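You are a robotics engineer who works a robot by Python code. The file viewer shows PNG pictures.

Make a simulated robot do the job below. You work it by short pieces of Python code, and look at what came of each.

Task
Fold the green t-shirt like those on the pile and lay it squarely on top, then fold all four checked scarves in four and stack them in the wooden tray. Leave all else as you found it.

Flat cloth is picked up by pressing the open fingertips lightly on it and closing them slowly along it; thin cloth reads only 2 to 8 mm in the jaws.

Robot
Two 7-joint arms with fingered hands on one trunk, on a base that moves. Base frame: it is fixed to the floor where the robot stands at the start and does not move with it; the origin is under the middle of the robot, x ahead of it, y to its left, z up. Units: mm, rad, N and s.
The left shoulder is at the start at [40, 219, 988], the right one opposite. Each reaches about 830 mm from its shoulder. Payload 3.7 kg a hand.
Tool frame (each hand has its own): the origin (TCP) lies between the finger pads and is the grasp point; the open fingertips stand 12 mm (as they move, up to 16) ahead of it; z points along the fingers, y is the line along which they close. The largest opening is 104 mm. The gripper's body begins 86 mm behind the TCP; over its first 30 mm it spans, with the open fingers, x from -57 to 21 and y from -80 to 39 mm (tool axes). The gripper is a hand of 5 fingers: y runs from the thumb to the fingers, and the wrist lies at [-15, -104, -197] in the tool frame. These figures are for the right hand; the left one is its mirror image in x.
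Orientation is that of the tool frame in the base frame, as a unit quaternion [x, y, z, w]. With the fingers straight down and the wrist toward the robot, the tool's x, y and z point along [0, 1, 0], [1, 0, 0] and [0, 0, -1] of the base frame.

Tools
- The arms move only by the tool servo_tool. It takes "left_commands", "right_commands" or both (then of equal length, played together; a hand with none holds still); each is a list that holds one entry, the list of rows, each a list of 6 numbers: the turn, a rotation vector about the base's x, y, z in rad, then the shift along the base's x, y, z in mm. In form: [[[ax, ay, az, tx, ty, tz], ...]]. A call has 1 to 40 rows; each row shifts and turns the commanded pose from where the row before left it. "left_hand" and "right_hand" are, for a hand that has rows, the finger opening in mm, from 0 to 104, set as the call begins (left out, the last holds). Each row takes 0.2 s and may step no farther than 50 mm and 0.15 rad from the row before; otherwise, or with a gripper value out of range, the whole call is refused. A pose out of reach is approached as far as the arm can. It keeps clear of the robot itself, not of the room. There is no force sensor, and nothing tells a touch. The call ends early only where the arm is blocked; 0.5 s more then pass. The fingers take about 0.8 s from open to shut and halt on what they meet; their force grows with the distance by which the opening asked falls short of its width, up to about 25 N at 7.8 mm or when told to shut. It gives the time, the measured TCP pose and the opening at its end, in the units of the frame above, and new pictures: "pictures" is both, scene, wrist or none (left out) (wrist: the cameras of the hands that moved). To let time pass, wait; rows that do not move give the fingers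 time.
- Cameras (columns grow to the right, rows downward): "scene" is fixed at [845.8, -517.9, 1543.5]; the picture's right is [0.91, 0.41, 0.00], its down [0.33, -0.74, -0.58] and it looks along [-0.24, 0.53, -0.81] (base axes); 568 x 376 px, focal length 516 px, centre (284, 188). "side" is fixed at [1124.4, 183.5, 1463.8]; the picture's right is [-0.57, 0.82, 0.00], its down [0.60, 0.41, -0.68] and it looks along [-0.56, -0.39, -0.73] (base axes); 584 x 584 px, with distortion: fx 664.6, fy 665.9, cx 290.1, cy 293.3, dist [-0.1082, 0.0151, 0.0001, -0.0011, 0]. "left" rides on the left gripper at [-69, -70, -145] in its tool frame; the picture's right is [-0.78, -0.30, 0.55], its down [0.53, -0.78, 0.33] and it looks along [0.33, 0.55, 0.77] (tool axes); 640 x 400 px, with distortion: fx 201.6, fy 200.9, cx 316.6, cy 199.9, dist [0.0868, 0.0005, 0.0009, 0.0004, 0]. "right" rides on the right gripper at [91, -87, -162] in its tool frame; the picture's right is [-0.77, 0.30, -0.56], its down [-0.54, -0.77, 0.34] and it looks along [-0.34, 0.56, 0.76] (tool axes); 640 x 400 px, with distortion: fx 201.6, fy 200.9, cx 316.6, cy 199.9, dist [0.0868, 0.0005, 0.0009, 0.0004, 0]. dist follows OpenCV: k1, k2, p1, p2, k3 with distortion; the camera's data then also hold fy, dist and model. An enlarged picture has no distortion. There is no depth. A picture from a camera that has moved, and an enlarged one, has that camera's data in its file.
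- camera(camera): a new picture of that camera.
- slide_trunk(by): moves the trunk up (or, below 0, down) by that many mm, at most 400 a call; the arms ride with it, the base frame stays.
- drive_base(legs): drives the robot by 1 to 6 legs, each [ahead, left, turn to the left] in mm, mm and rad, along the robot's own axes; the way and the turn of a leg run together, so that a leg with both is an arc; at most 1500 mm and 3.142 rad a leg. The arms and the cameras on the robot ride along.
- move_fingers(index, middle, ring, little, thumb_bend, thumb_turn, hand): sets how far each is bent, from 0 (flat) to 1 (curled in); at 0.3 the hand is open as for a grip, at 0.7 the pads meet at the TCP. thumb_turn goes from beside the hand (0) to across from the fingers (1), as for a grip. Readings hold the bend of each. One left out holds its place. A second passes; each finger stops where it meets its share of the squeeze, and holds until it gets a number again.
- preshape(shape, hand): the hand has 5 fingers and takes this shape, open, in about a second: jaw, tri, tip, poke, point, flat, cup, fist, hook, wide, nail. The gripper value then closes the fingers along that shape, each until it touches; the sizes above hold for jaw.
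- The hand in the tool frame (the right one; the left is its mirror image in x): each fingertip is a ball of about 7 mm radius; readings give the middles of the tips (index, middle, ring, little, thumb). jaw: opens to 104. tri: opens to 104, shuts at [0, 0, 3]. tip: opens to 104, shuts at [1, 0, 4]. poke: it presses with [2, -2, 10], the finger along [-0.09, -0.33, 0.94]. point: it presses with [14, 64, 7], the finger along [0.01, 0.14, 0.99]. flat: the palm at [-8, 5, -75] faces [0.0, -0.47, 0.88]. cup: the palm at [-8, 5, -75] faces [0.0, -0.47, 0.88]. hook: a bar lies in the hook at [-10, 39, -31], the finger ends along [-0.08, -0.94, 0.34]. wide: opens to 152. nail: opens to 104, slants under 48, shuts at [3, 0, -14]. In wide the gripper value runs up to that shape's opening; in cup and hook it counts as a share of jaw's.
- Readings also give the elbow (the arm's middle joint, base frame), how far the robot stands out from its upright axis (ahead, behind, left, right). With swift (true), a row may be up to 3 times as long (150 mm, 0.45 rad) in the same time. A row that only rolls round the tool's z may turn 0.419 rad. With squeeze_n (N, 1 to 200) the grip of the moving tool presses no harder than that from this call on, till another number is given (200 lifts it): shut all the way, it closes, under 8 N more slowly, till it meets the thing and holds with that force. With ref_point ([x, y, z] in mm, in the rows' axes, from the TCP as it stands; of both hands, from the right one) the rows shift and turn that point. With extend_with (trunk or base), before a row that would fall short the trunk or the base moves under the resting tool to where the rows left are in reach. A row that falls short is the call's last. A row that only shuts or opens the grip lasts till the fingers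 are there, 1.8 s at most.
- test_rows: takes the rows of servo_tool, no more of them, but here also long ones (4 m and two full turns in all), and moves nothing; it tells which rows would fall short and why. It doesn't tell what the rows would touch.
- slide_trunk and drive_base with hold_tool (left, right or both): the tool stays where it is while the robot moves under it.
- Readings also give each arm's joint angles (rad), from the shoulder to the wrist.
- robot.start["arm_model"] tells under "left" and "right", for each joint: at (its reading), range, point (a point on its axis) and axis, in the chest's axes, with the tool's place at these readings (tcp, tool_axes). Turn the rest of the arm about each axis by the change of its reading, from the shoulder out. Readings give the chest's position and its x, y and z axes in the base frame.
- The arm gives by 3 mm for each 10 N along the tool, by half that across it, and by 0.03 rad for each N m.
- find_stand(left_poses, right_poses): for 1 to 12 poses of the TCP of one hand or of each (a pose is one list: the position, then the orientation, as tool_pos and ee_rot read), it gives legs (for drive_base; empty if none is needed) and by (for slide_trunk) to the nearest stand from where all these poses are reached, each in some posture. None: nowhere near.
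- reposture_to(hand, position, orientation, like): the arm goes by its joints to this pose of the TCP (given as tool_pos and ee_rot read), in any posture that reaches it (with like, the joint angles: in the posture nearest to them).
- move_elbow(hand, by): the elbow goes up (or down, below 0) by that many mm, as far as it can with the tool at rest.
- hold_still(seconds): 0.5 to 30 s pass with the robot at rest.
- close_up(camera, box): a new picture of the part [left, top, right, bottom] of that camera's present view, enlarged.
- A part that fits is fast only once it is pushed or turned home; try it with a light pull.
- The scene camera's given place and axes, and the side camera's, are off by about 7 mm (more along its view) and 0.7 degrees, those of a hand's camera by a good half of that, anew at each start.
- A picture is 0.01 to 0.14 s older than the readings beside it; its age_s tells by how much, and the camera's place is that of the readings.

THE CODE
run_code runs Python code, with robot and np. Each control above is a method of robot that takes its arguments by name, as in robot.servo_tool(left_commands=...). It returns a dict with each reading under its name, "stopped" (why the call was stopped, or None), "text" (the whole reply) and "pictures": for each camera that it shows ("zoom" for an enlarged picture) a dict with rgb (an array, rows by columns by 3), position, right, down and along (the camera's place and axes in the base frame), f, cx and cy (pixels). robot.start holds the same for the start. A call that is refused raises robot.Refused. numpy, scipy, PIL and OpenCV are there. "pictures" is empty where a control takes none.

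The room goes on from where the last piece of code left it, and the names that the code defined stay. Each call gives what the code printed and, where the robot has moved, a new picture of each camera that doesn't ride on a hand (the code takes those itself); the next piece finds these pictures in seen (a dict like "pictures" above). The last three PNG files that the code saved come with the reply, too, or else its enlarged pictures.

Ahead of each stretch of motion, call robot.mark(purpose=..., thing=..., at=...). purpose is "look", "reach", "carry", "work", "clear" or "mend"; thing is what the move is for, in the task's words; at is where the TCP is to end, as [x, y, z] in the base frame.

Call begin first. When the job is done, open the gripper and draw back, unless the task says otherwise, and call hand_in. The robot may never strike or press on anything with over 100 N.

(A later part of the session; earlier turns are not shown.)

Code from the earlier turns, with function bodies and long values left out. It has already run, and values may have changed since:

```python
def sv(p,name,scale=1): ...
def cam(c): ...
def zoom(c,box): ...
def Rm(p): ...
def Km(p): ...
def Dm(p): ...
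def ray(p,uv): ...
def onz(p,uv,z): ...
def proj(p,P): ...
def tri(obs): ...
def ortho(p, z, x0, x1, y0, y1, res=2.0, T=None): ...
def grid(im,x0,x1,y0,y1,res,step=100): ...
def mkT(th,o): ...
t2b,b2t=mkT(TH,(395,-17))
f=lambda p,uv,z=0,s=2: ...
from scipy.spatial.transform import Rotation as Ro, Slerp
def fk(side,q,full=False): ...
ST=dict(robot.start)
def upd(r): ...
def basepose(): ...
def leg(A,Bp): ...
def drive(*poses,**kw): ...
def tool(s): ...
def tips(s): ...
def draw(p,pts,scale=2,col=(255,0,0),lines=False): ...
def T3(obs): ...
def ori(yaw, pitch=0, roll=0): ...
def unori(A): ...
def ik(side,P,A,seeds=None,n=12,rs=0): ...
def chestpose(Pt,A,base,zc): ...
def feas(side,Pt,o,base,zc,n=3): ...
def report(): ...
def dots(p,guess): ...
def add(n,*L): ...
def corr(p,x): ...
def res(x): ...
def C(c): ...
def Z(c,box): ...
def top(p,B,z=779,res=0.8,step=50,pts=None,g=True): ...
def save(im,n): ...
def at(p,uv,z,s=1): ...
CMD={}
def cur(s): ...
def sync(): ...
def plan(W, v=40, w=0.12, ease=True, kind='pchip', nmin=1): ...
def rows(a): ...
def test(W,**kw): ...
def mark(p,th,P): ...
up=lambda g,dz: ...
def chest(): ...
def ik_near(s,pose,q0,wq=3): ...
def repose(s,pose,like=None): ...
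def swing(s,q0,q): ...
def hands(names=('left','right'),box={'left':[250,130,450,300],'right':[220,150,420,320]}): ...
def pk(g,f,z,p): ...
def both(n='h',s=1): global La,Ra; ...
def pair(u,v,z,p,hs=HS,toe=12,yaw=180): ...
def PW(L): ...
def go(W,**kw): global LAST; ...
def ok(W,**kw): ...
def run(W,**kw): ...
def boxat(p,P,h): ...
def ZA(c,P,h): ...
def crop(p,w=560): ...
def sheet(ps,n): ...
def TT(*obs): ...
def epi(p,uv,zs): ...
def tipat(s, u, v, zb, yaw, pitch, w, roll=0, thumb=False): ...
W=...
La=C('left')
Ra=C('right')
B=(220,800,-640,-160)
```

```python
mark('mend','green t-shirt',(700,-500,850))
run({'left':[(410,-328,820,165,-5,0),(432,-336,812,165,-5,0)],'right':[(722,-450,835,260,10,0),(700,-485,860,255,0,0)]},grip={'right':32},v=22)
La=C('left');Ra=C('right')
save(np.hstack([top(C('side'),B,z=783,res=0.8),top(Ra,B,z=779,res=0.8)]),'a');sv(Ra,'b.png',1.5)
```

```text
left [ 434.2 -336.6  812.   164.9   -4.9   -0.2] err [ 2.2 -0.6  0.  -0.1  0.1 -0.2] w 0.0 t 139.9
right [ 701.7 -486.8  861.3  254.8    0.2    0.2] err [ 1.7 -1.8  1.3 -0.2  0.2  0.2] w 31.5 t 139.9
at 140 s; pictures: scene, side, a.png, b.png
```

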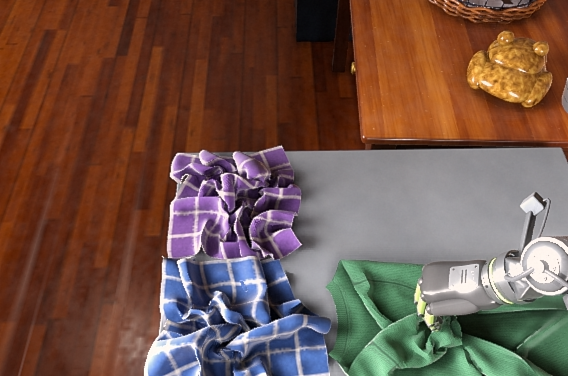

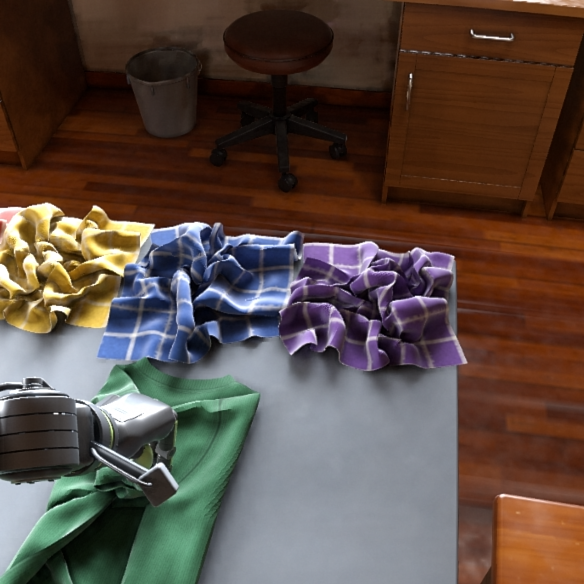

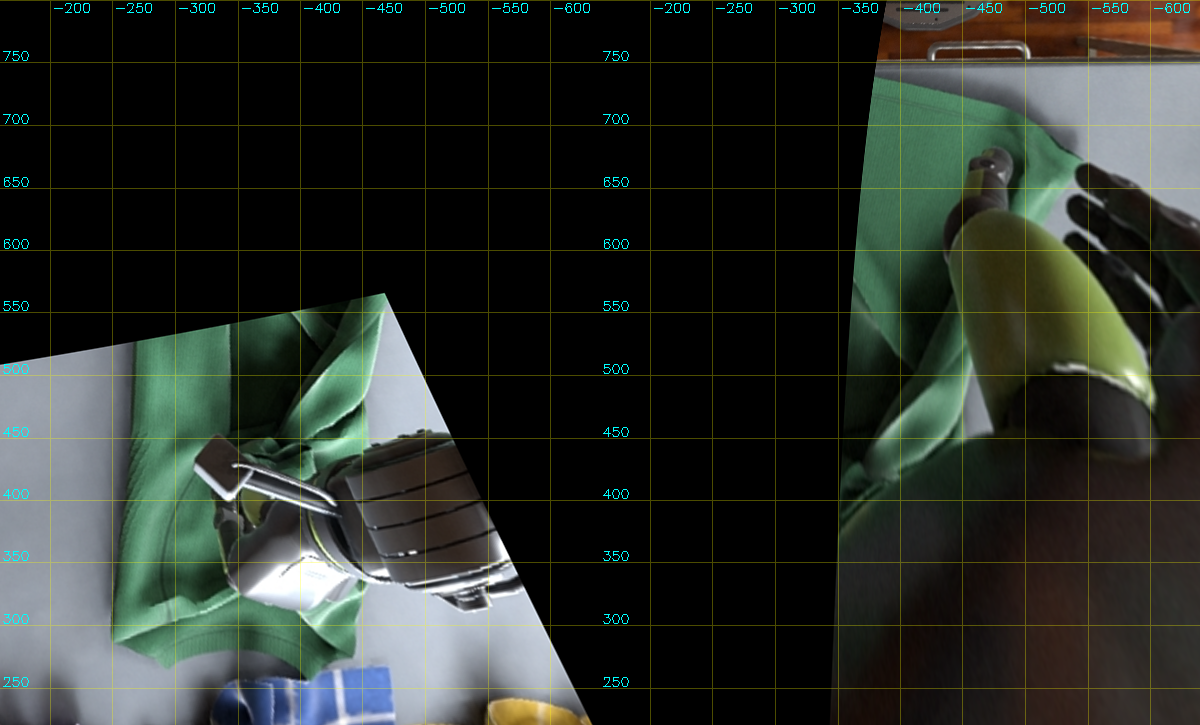

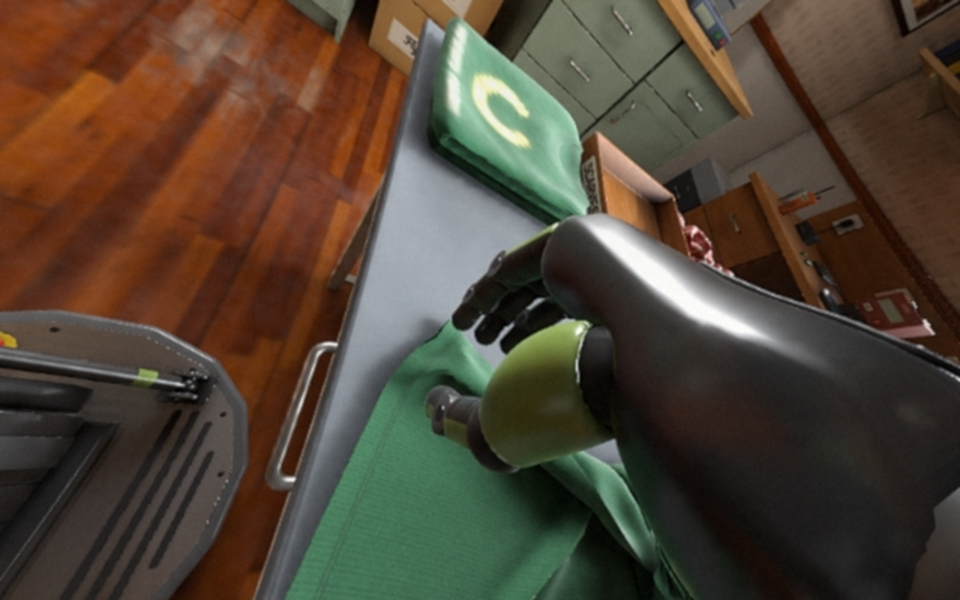

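```python
GRh=np.array([678,-517,788,266,0,0.])
mark('mend','green t-shirt',GRh)
run({'right':[up(GRh,30),GRh]},grip=40,v=22)
run({'right':[GRh]},grip=0,sq=7,hold=4)
print(ST['right_fingertips'])
run({'right':[(686,-516,806,265,0,0),(718,-508,810,260,0,0)]},sq=11,v=15)
print(ST['right_fingertips'])
La=C('left');Ra=C('right')
save(np.hstack([top(C('side'),B,z=783,res=0.8),top(Ra,B,z=779,res=0.8)]),'a');sv(Ra,'b.png',1.5)
```

```text
right [ 680.  -519.4  791.   265.7    0.     0.1] err [ 2.  -2.4  3.  -0.3  0.   0.1] w 39.5 t 141.6
right [ 679.9 -518.5  791.6  265.7    0.     0.1] err [ 1.9 -1.5  3.6 -0.3  0.   0.1] w 1.9 t 143.1
[[6.0, 10.2, 4.8], [-11.2, 5.2, 4.9], [-28.5, 6.1, 0.5], [-43.0, 6.7, -12.8], [-0.1, -11.6, 3.8]]
right [ 719.8 -509.8  810.7  260.     0.4    0.1] err [ 1.8 -1.8  0.7 -0.   0.4  0.1] w 0.0 t 145.0
[[7.0, 2.6, 3.3], [-10.2, 3.2, 6.2], [-28.1, 0.0, -0.1], [-42.0, 1.2, -12.5], [0.4, -11.1, 3.7]]
at 145 s; pictures: scene, side, a.png, b.png
```

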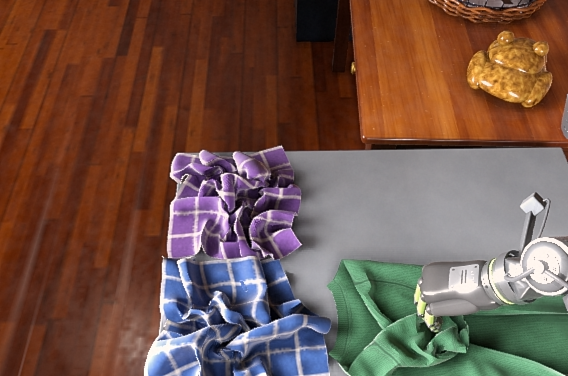

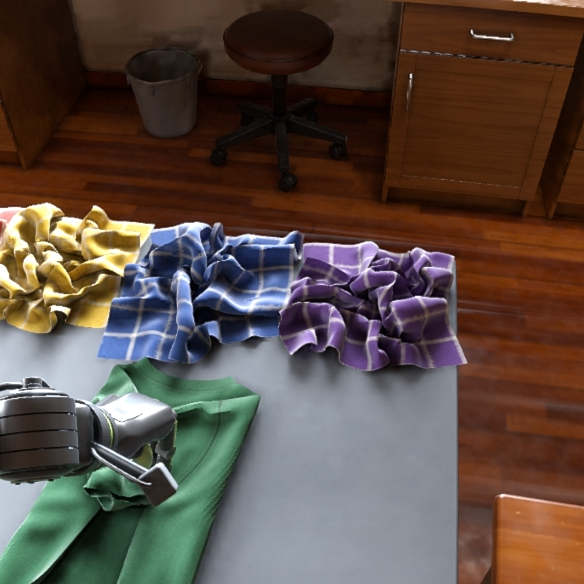

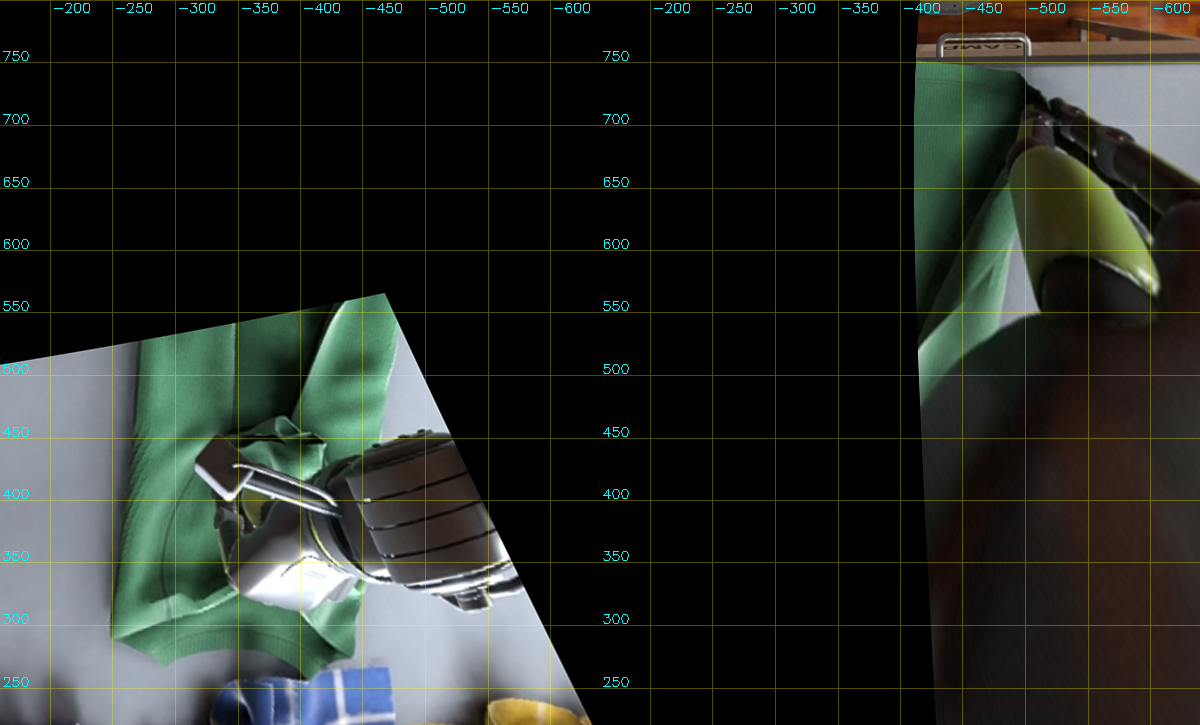

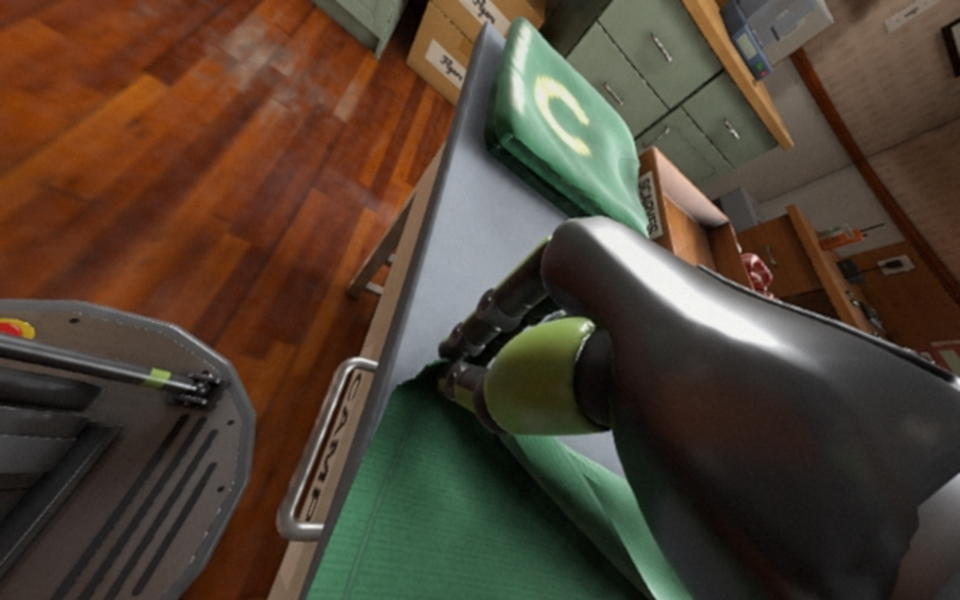

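```python
mark('work','green t-shirt',(730,-440,805))
run({'right':[(724,-492,826,261,5,0),(728,-466,830,262,12,0),(731,-446,818,262,18,0),(732,-438,805,262,22,0)]},v=16)
Ra=C('right');sv(Ra,'b.png',1.5)
mark('clear','green t-shirt',(690,-380,900))
run({'right':[(732,-436,808,262,22,0)],'left':[(433,-335,813,165,-5,0)]},grip=36,hold=1)
run({'right':[(730,-425,845,260,15,0),(660,-300,905,230,0,0)],'left':[(433,-335,850,163,-5,0),(440,-440,900,150,0,0)]},v=36)
La=C('left');Ra=C('right')
save(np.hstack([top(C('side'),B,z=783,res=0.8),top(Ra,B,z=783,res=0.8)]),'a')
sheet([ZA('side',(420,-390,800),100),ZA('left',(420,-390,800),90)],'c')
```

```text
right [ 733.7 -439.3  806.7  261.7   22.4    0.1] err [ 1.7 -1.3  1.7 -0.3  0.4  0.1] w 0.0 t 147.0
right [ 733.8 -437.2  809.4  261.6   22.3    0.2] err [ 1.8 -1.2  1.4 -0.4  0.3  0.2] w 30.9 t 147.9
left [ 435.4 -335.2  812.8  165.    -4.9   -0.1] err [ 2.4 -0.2 -0.2 -0.   0.1 -0.1] w 29.2 t 147.9
right [ 660.9 -301.1  906.4  230.     0.2    0.1] err [ 0.9 -1.1  1.4 -0.   0.2  0.1] w 33.4 t 150.3
left [ 442.6 -441.   900.4  150.2    0.1    0.1] err [ 2.6 -1.   0.4  0.2  0.1  0.1] w 35.1 t 150.3
c offsets [  0 584]
at 150 s; pictures: scene, side, b.png, a.png, c.png
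```

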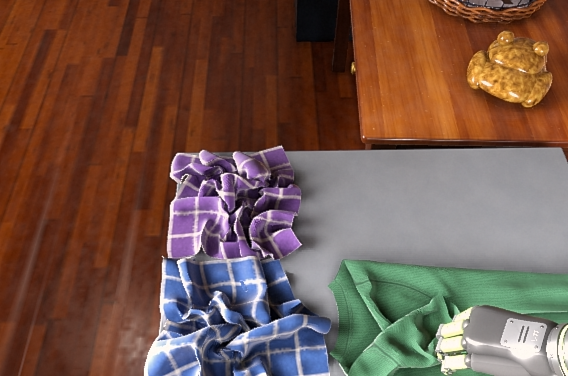

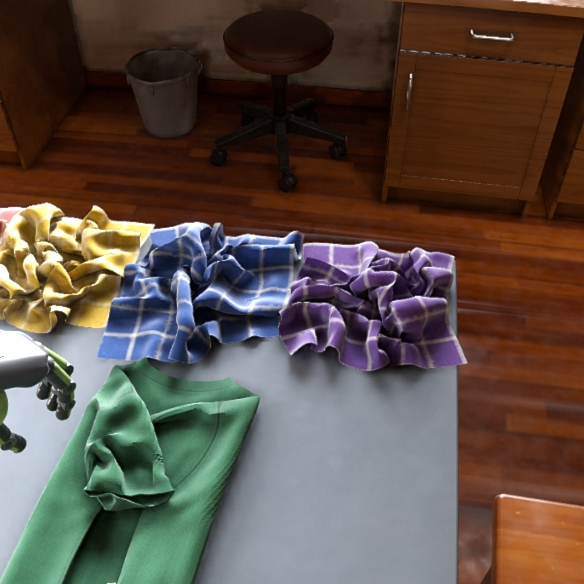

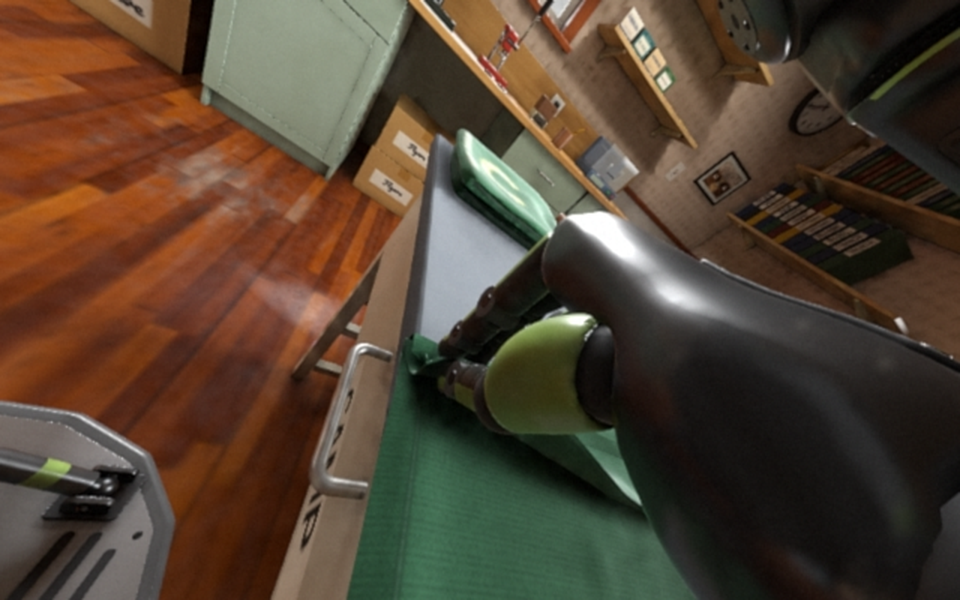

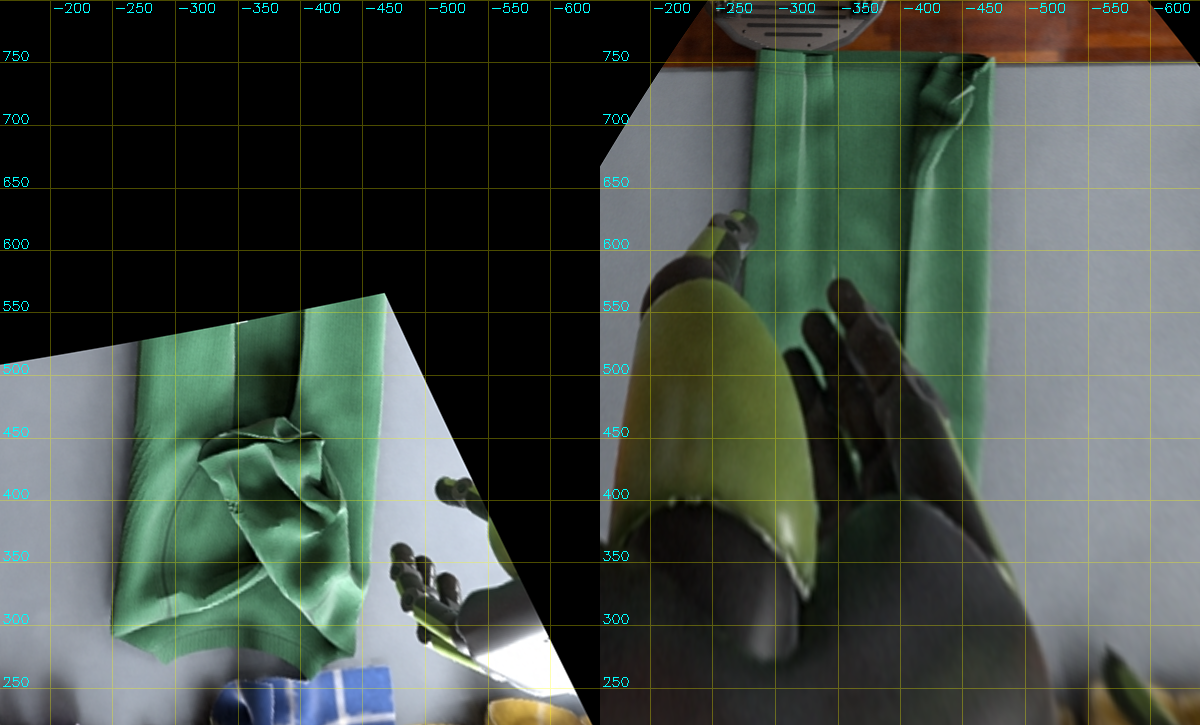

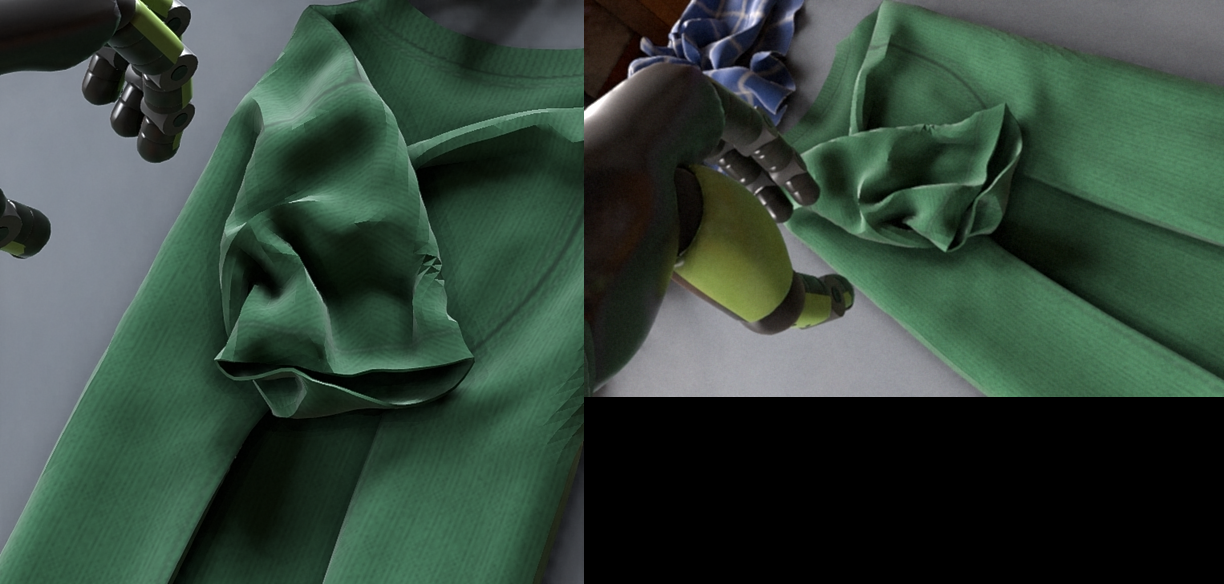

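```python
A5=[ZA('right',(720,-445,790),50),ZA('left',(650,-440,790),70)];sheet(A5,'a')
S5=ZA('side',(420,-390,800),100);L5=ZA('left',(420,-390,800),90)
for a,b in[((472,357),(1005,103)),((217,360),(948,250)),((325,372),(985,185)),((285,415),(1003,222)),((432,266),(928,128)),((268,220),(862,192))]:
    print(TT((S5,a),(L5,(b[0]-584,b[1]))))
```

```text
a offsets [  0 640]
(array([ 439.5, -313.4,  800.8]), [0.6, 0.6])
(array([ 459.5, -407.4,  806.8]), [0.7, 0.7])
(array([ 457.5, -365.1,  806.6]), [0.8, 0.8])
(array([ 472.7, -377.9,  796.6]), [1.4, 1.4])
(array([ 401.5, -341.9,  795.7]), [0.2, 0.2])
(array([ 405.8, -402.9,  825.5]), [1.9, 1.9])
at 150 s; pictures: a.png
```

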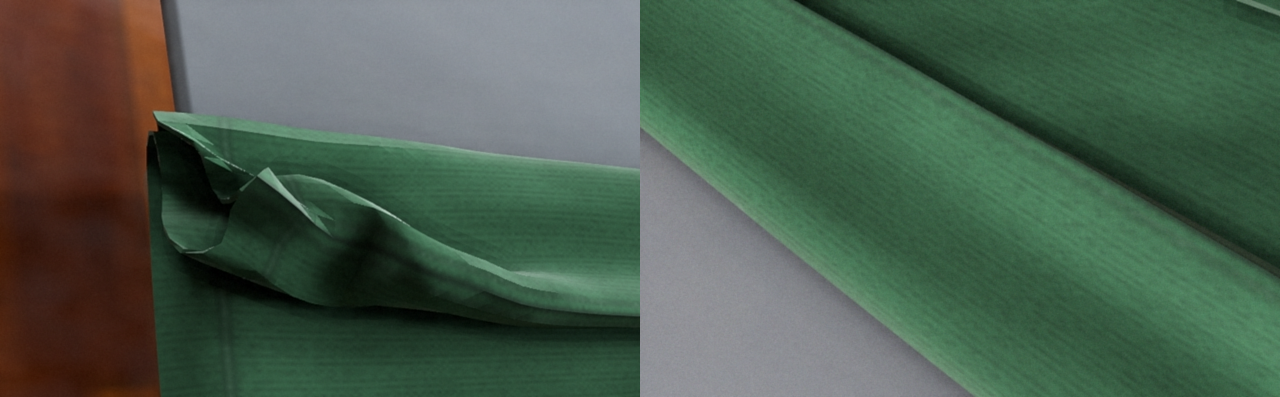

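```python
print(epi(A5[0],(268,170),(790,800,810)),epi(A5[0],(155,113),(785,795)))
a=lambda v,z,u=722:tipat('left',u,v,z,105,-15,50)
mark('work','green t-shirt',a(-395,789))
run({'left':[(600,-500,900,125,-8,0),a(-472,835),a(-468,796)],'right':[(540,-265,905,230,0,0),(430,-245,900,230,0,0),(400,-240,895,230,0,0)]},grip={'left':50,'right':40},v=42)
run({'left':[a(-455,791),a(-398,788),a(-392,815),(640,-460,890,125,-8,0)]},v=17)
La=C('left');Ra=C('right')
save(np.hstack([top(C('side'),B,z=783,res=0.8),top(La,B,z=783,res=0.8)]),'a');sheet([ZA('left',(720,-430,790),70)],'b')
```

```text
[[730.0, -454.0, 790.0], [731.0, -447.0, 800.0], [732.0, -441.0, 810.0]] [[754.0, -473.0, 785.0], [754.0, -466.0, 795.0]]
left [ 734.5 -497.9  817.8  105.   -14.8   -0.1] err [ 2.2 -1.2  0.5  0.   0.2 -0.1] w 47.7 t 153.5
right [ 401.1 -240.6  896.4  230.2    0.3    0. ] err [ 1.1 -0.6  1.4  0.2  0.3  0. ] w 37.8 t 153.5
left [ 641.8 -460.6  889.9  124.8   -7.9   -0.2] err [ 1.8 -0.6 -0.1 -0.2  0.1 -0.2] w 47.7 t 157.5
b offsets [0]
at 158 s; pictures: scene, side, a.png, b.png
```

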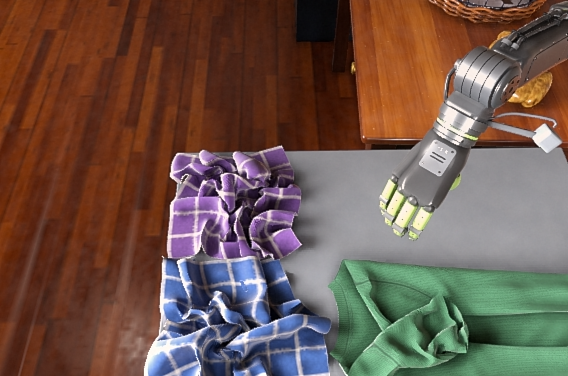

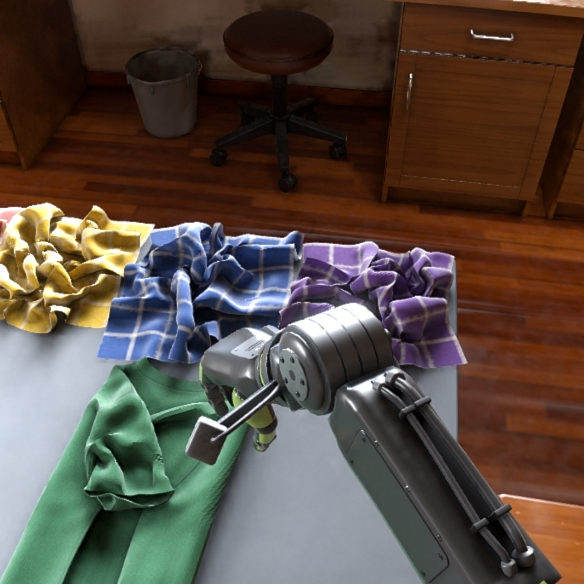

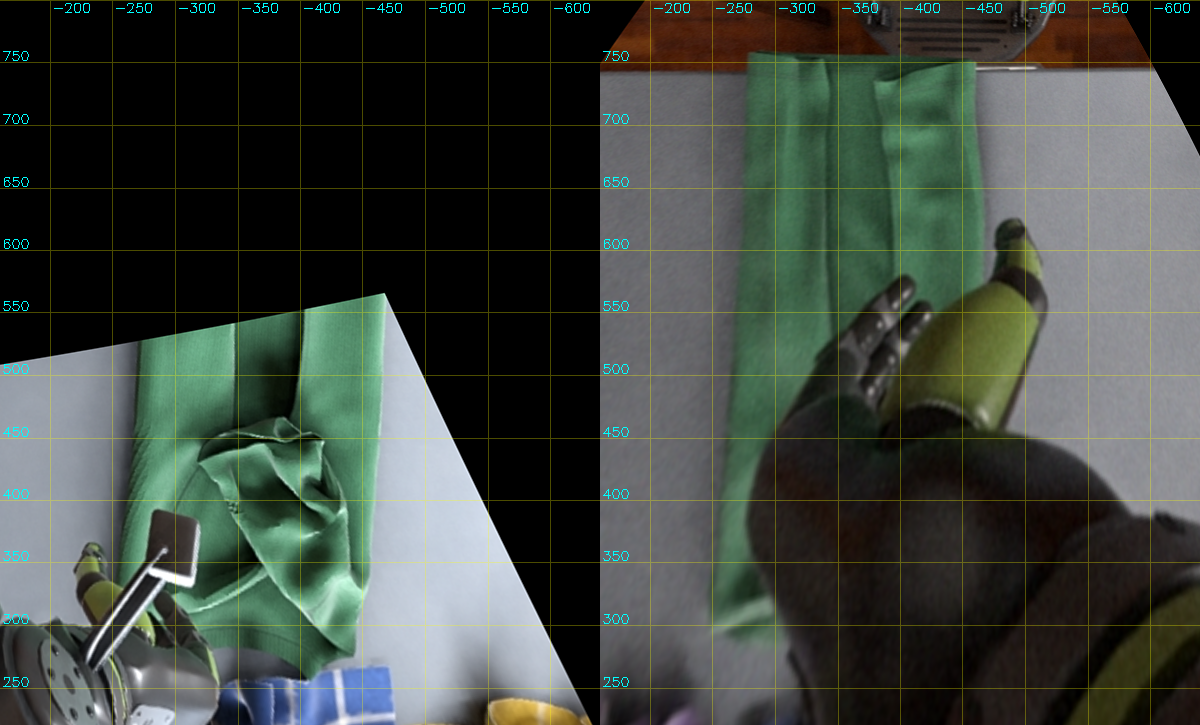

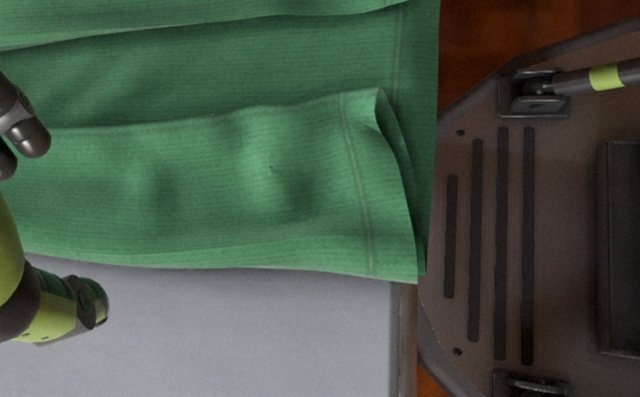

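```python
GL=np.array([308,-436,792.5,130,6,0.]);GR=np.array([319,-263,790,230,6,0.])
mark('reach','green t-shirt',GL)
run({'left':[(420,-455,890,130,2,0),up(GL,40),GL],'right':[(350,-252,870,230,3,0),up(GR,40),GR]},grip=40,v=38)
hands()
```

```text
left [ 309.7 -436.2  795.6  130.1    6.1    0.2] err [ 1.7 -0.2  3.1  0.1  0.1  0.2] w 40.5 t 160.4
right [ 321.1 -263.3  792.4  230.1    6.1    0.1] err [ 2.1 -0.3  2.4  0.1  0.1  0.1] w 38.0 t 160.4
at 160 s; pictures: scene, side, h.png
```

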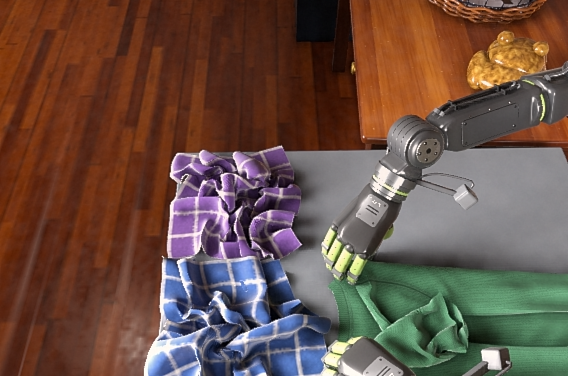

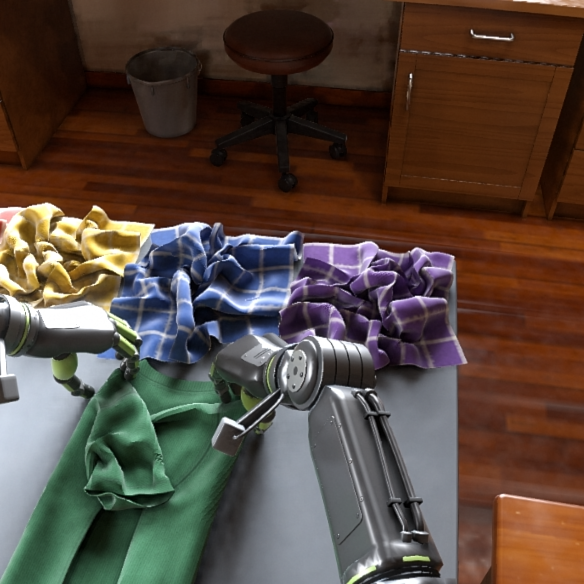

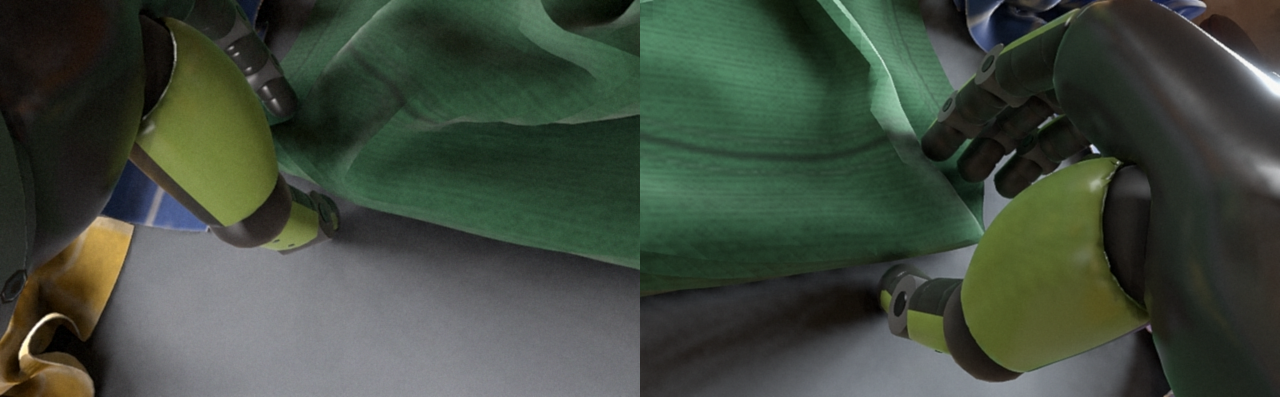

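```python
GL2=GL+[0,0,-1,0,-4,0];GR2=GR+[2,0,-1.5,0,-4,0]
run({'left':[GL2],'right':[GR2]},grip=0,sq=7,hold=5)
print(ST['left_fingertips'],ST['right_fingertips'])
mark('work','green t-shirt',(322,-440,850))
run({'left':[GL2+[10,-2,52,0,0,0]],'right':[GR2+[8,-2,52,0,0,0]]},sq=11,v=18)
print(ST['left_fingertips'],ST['right_fingertips'])
hands(box={'left':[230,110,490,330],'right':[160,120,420,340]})
```

```text
left [ 308.8 -434.4  794.4  130.     2.4    0.1] err [0.8 1.6 2.9 0.  0.4 0.1] w 0.0 t 162.1
right [ 321.9 -264.1  791.6  230.     2.4   -0. ] err [ 0.9 -1.1  3.1 -0.   0.4 -0. ] w 0.0 t 162.1
[[-6.4, 3.7, 5.0], [10.2, 1.4, 4.4], [26.9, 6.5, 0.5], [43.5, 4.0, -12.7], [0.4, -10.1, 4.3]] [[7.0, 5.6, 5.6], [-11.8, 5.0, 5.3], [-26.9, 7.5, 0.3], [-42.4, 5.4, -11.7], [0.0, -12.1, 4.2]]
left [ 319.9 -438.   843.6  130.2    2.     0.1] err [ 1.9  0.   0.1  0.2 -0.   0.1] w 0.0 t 164.0
right [ 330.1 -266.4  841.7  230.     2.2    0.1] err [ 1.1 -1.4  1.2 -0.   0.2  0.1] w 0.0 t 164.0
[[-5.6, 5.3, 5.2], [10.4, -2.8, 2.8], [27.0, -0.1, -0.2], [41.8, 1.2, -12.2], [1.3, -8.5, 2.7]] [[6.9, 6.1, 5.6], [-10.6, 6.7, 4.8], [-27.4, 0.2, -0.6], [-43.4, 1.5, -11.8], [-0.2, -10.2, 4.0]]
at 164 s; pictures: scene, side, h.png
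```

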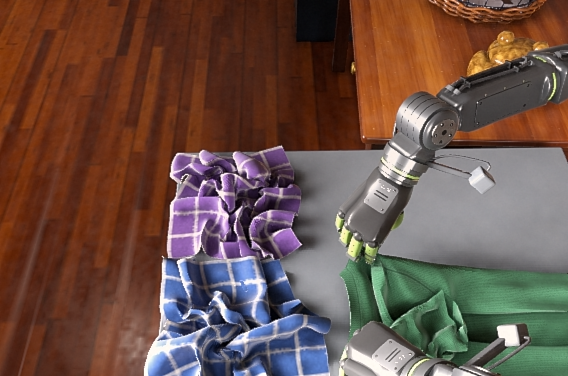

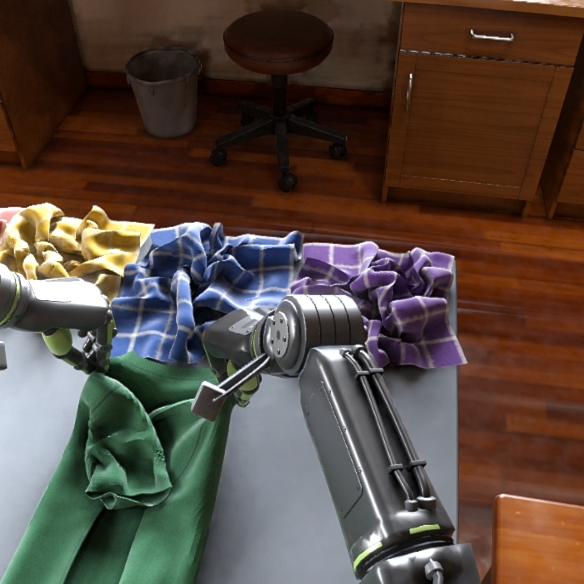

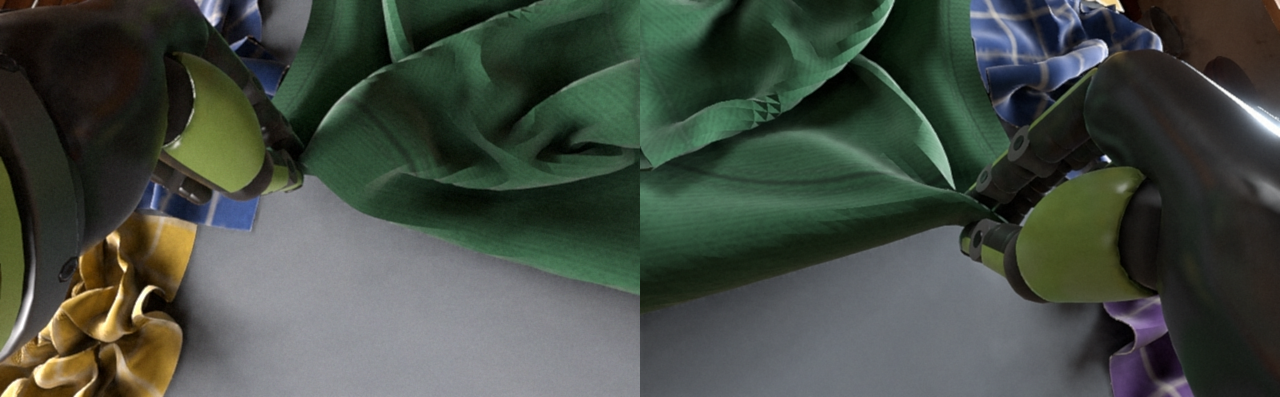

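```python
def tilt(yaw,t,head=180,p=0):
    ax=t2b([-np.sin(np.radians(head)),np.cos(np.radians(head)),0])-t2b([0,0,0])
    e=unori(Ro.from_rotvec(-np.radians(t)*ax).as_matrix()@ori(yaw,p,0));e[0]+=360*round((yaw-e[0])/360);return tuple(e)
mark('work','green t-shirt',(726,-458,815))
run({'left':[(372,-442,898,*tilt(130,6))],'right':[(381,-270,896,*tilt(230,6))]},v=25)
b=basepose();drive((b[0]+115,b[1]-8,b[2]));sync();print(CMD)
W={'left':[(600,-455,905,*tilt(130,18)),(690,-458,862,*tilt(130,26)),(724,-458,822,*tilt(130,30))],
   'right':[(605,-283,905,*tilt(230,18)),(693,-286,862,*tilt(230,26)),(727,-286,822,*tilt(230,30))]}
run(W,v=36)
La=C('left');Ra=C('right');both()
save(np.hstack([top(C('side'),B,z=790,res=0.8),top(C('scene'),B,z=790,res=0.8)]),'a')
```

```text
left [ 374.3 -443.2  897.5  130.2    3.7    4.5] err [ 2.3 -1.2 -0.5  0.4 -0.2 -0.2] w 0.0 t 165.7
right [ 383.1 -271.1  897.2  230.     3.8   -4.4] err [ 2.1 -1.1  1.2 -0.2 -0.   0.2] w 0.0 t 165.7
base [1120.5 -369.6  179.1] t 167.7
{'left': array([ 489.4, -450.8,  897.5,  130.1,    4. ,    4.7]), 'right': array([ 498.2, -279.1,  897.7,  230. ,    3.9,   -4.5])}
left [ 724.1 -458.   822.8  126.    18.5   23.8] err [ 0.1  0.   0.8  0.  -0.2 -0.1] w 0.0 t 170.9
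right [ 728.1 -286.1  822.7  233.9   18.8  -23.8] err [ 1.1 -0.1  0.7 -0.1  0.1  0. ] w 0.0 t 170.9
at 171 s; pictures: scene, side, h.png, a.png
```

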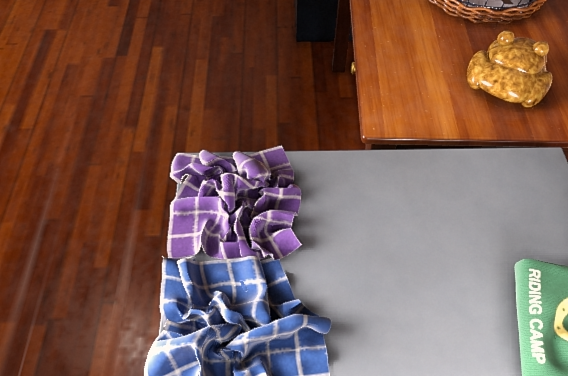

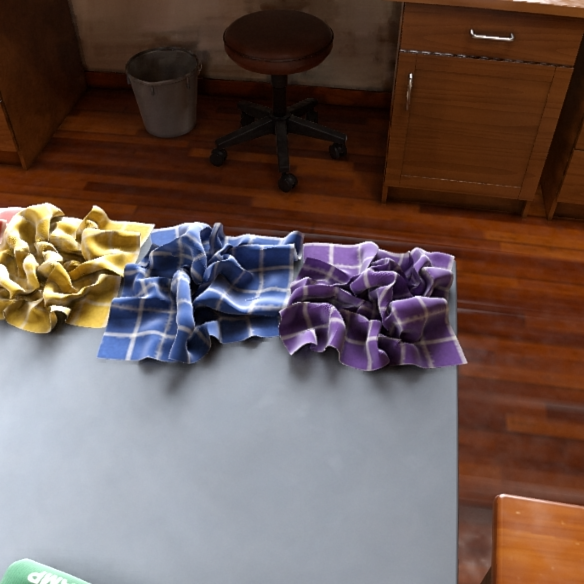

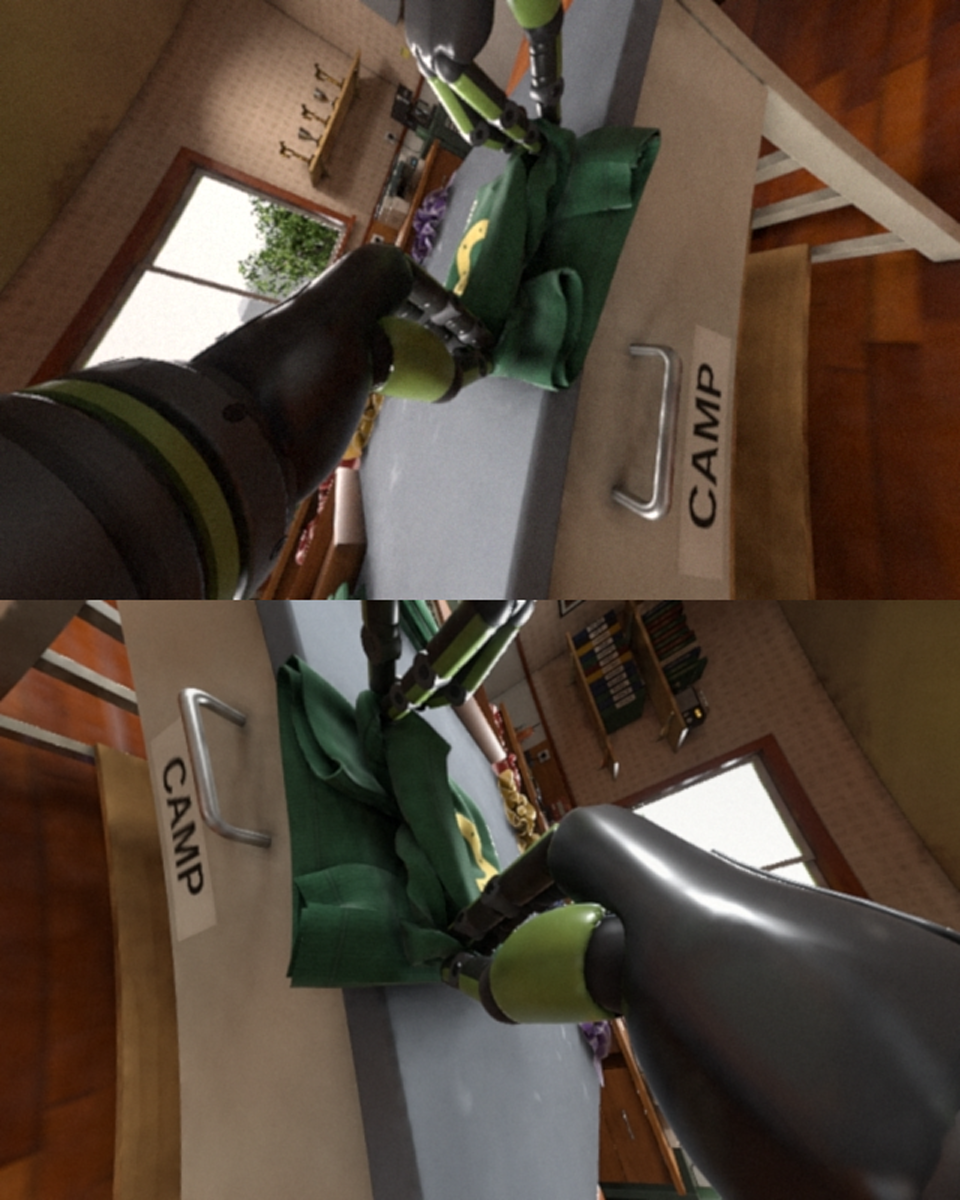

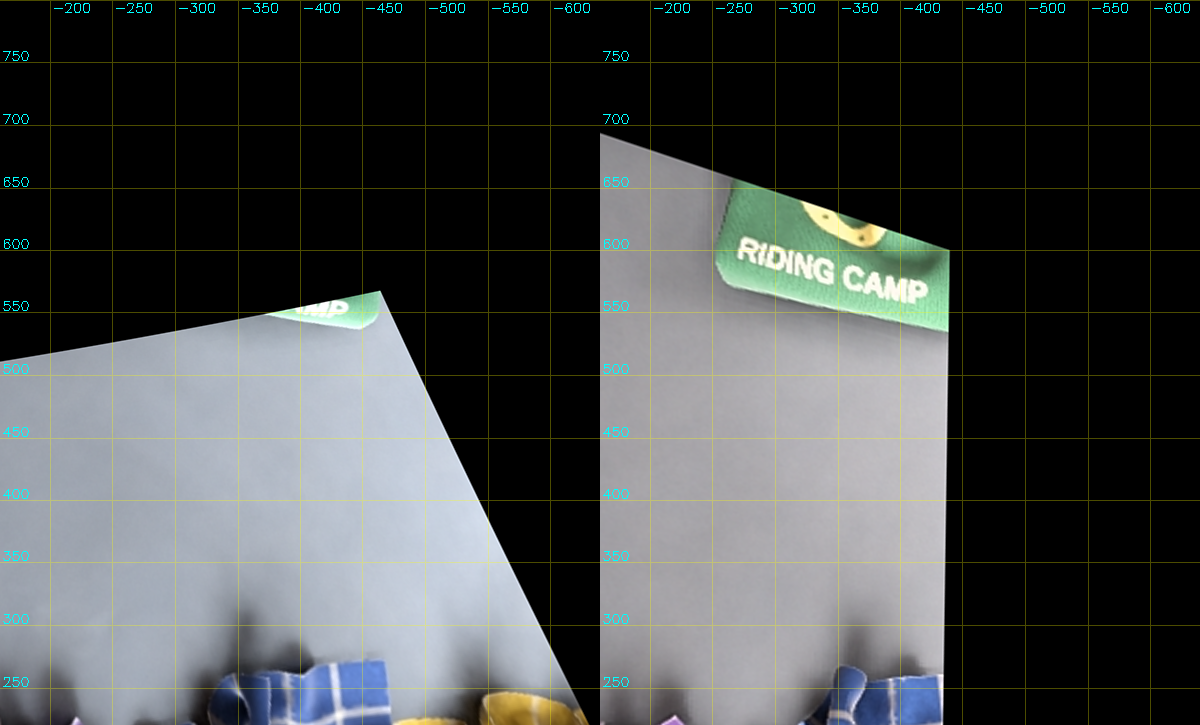

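```python
A6=[ZA('left',(765,-375,785),115),ZA('right',(765,-375,785),135)];sv(A6[0],'a.png',2);sv(A6[1],'b.png',2)
```

```text
at 171 s; pictures: a.png, b.png
```

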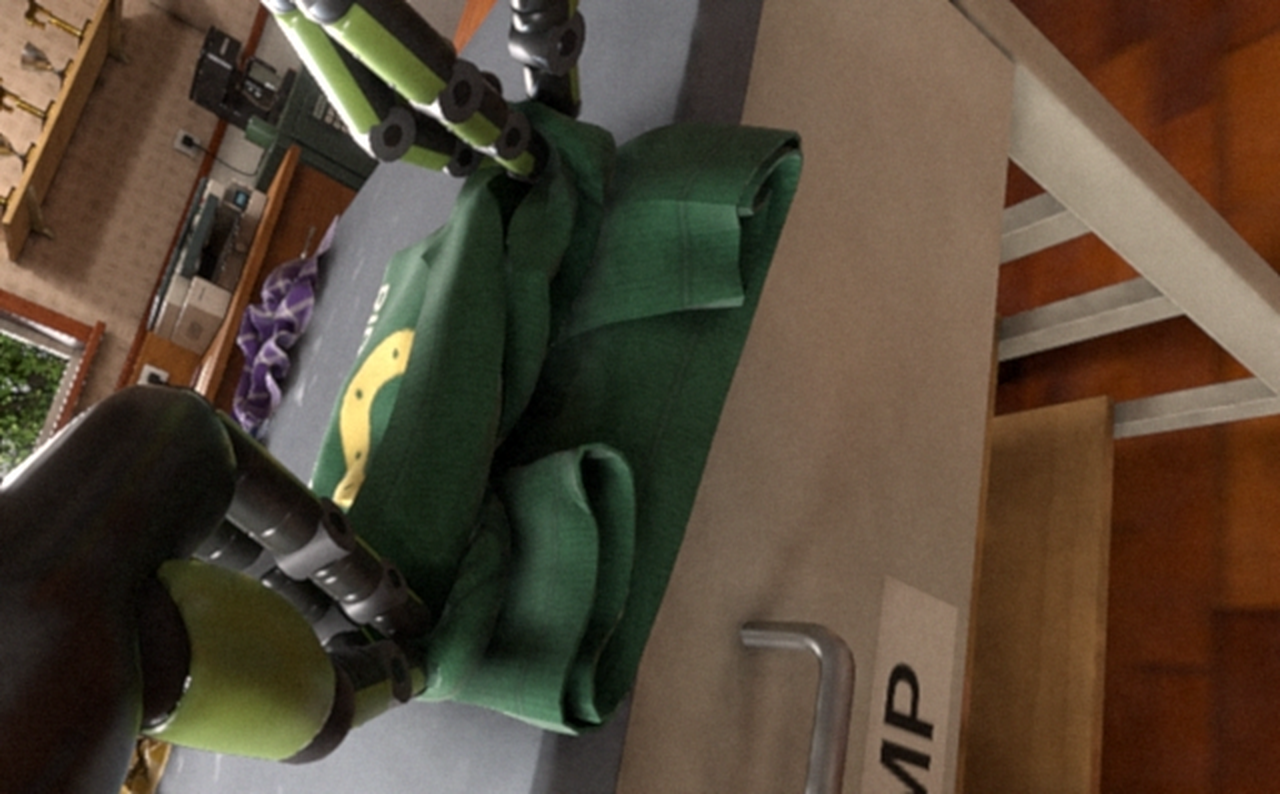

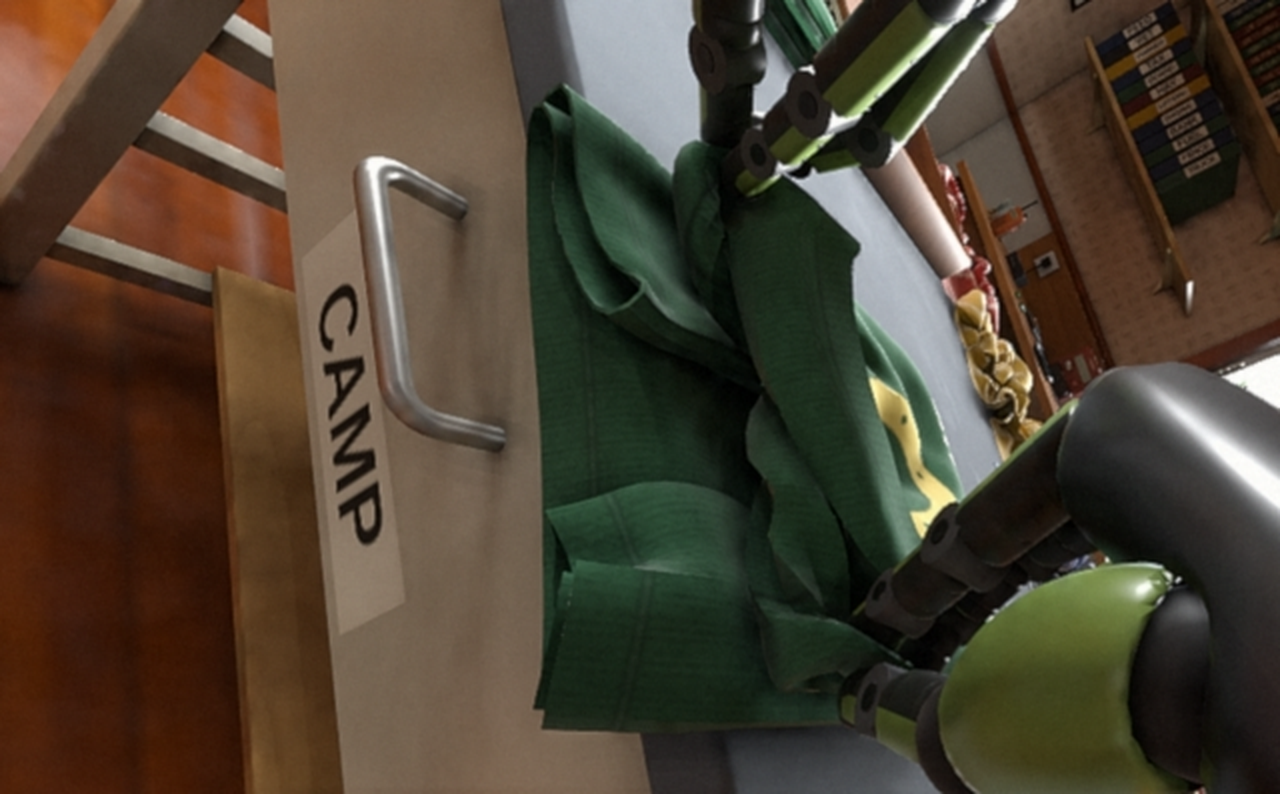

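```python
def T2(a,b,ps=None,s=2): 
    ps=ps or A6;return TT((ps[0],np.array(a)/s),(ps[1],np.array(b)/s))
print('hem R',T2((798,136),(543,720)),'hem L',T2((578,733),(562,86)),'flapR corner',T2((742,304),(547,510)),'flapL',T2((583,447),(640,290)))
print('collar tips',T2((423,256),(905,575)),at(A6[1],(859,246),835,2),at(A6[1],(859,246),845,2))
print('dots',T2((360,394),(917,466)),T2((395,353),(917,466)))
Zs=ZA('scene',(570,-350,795),70);sv(Zs,'a.png',2);save(top(A6[1],(600,850,-550,-200),z=783,res=0.5),'b')
```

```text
hem R (array([ 782.1, -294.9,  767.3]), [2.4, 2.4]) hem L (array([ 768.6, -465.7,  790.3]), [0.3, 0.3]) flapR corner (array([ 774.2, -344.8,  768.3]), [2.2, 2.2]) flapL (array([ 762.4, -397.1,  799.6]), [2.1, 2.1])
collar tips (array([ 684.3, -317.1,  823.6]), [7.2, 7.2]) [[ 688.6 -436.7  835. ]] [[ 720.2 -410.4  845. ]]
dots (array([ 651.3, -363.4,  824.6]), [4.1, 4.1]) (array([ 676.4, -354.4,  828.4]), [0.1, 0.1])
at 171 s; pictures: a.png, b.png
```

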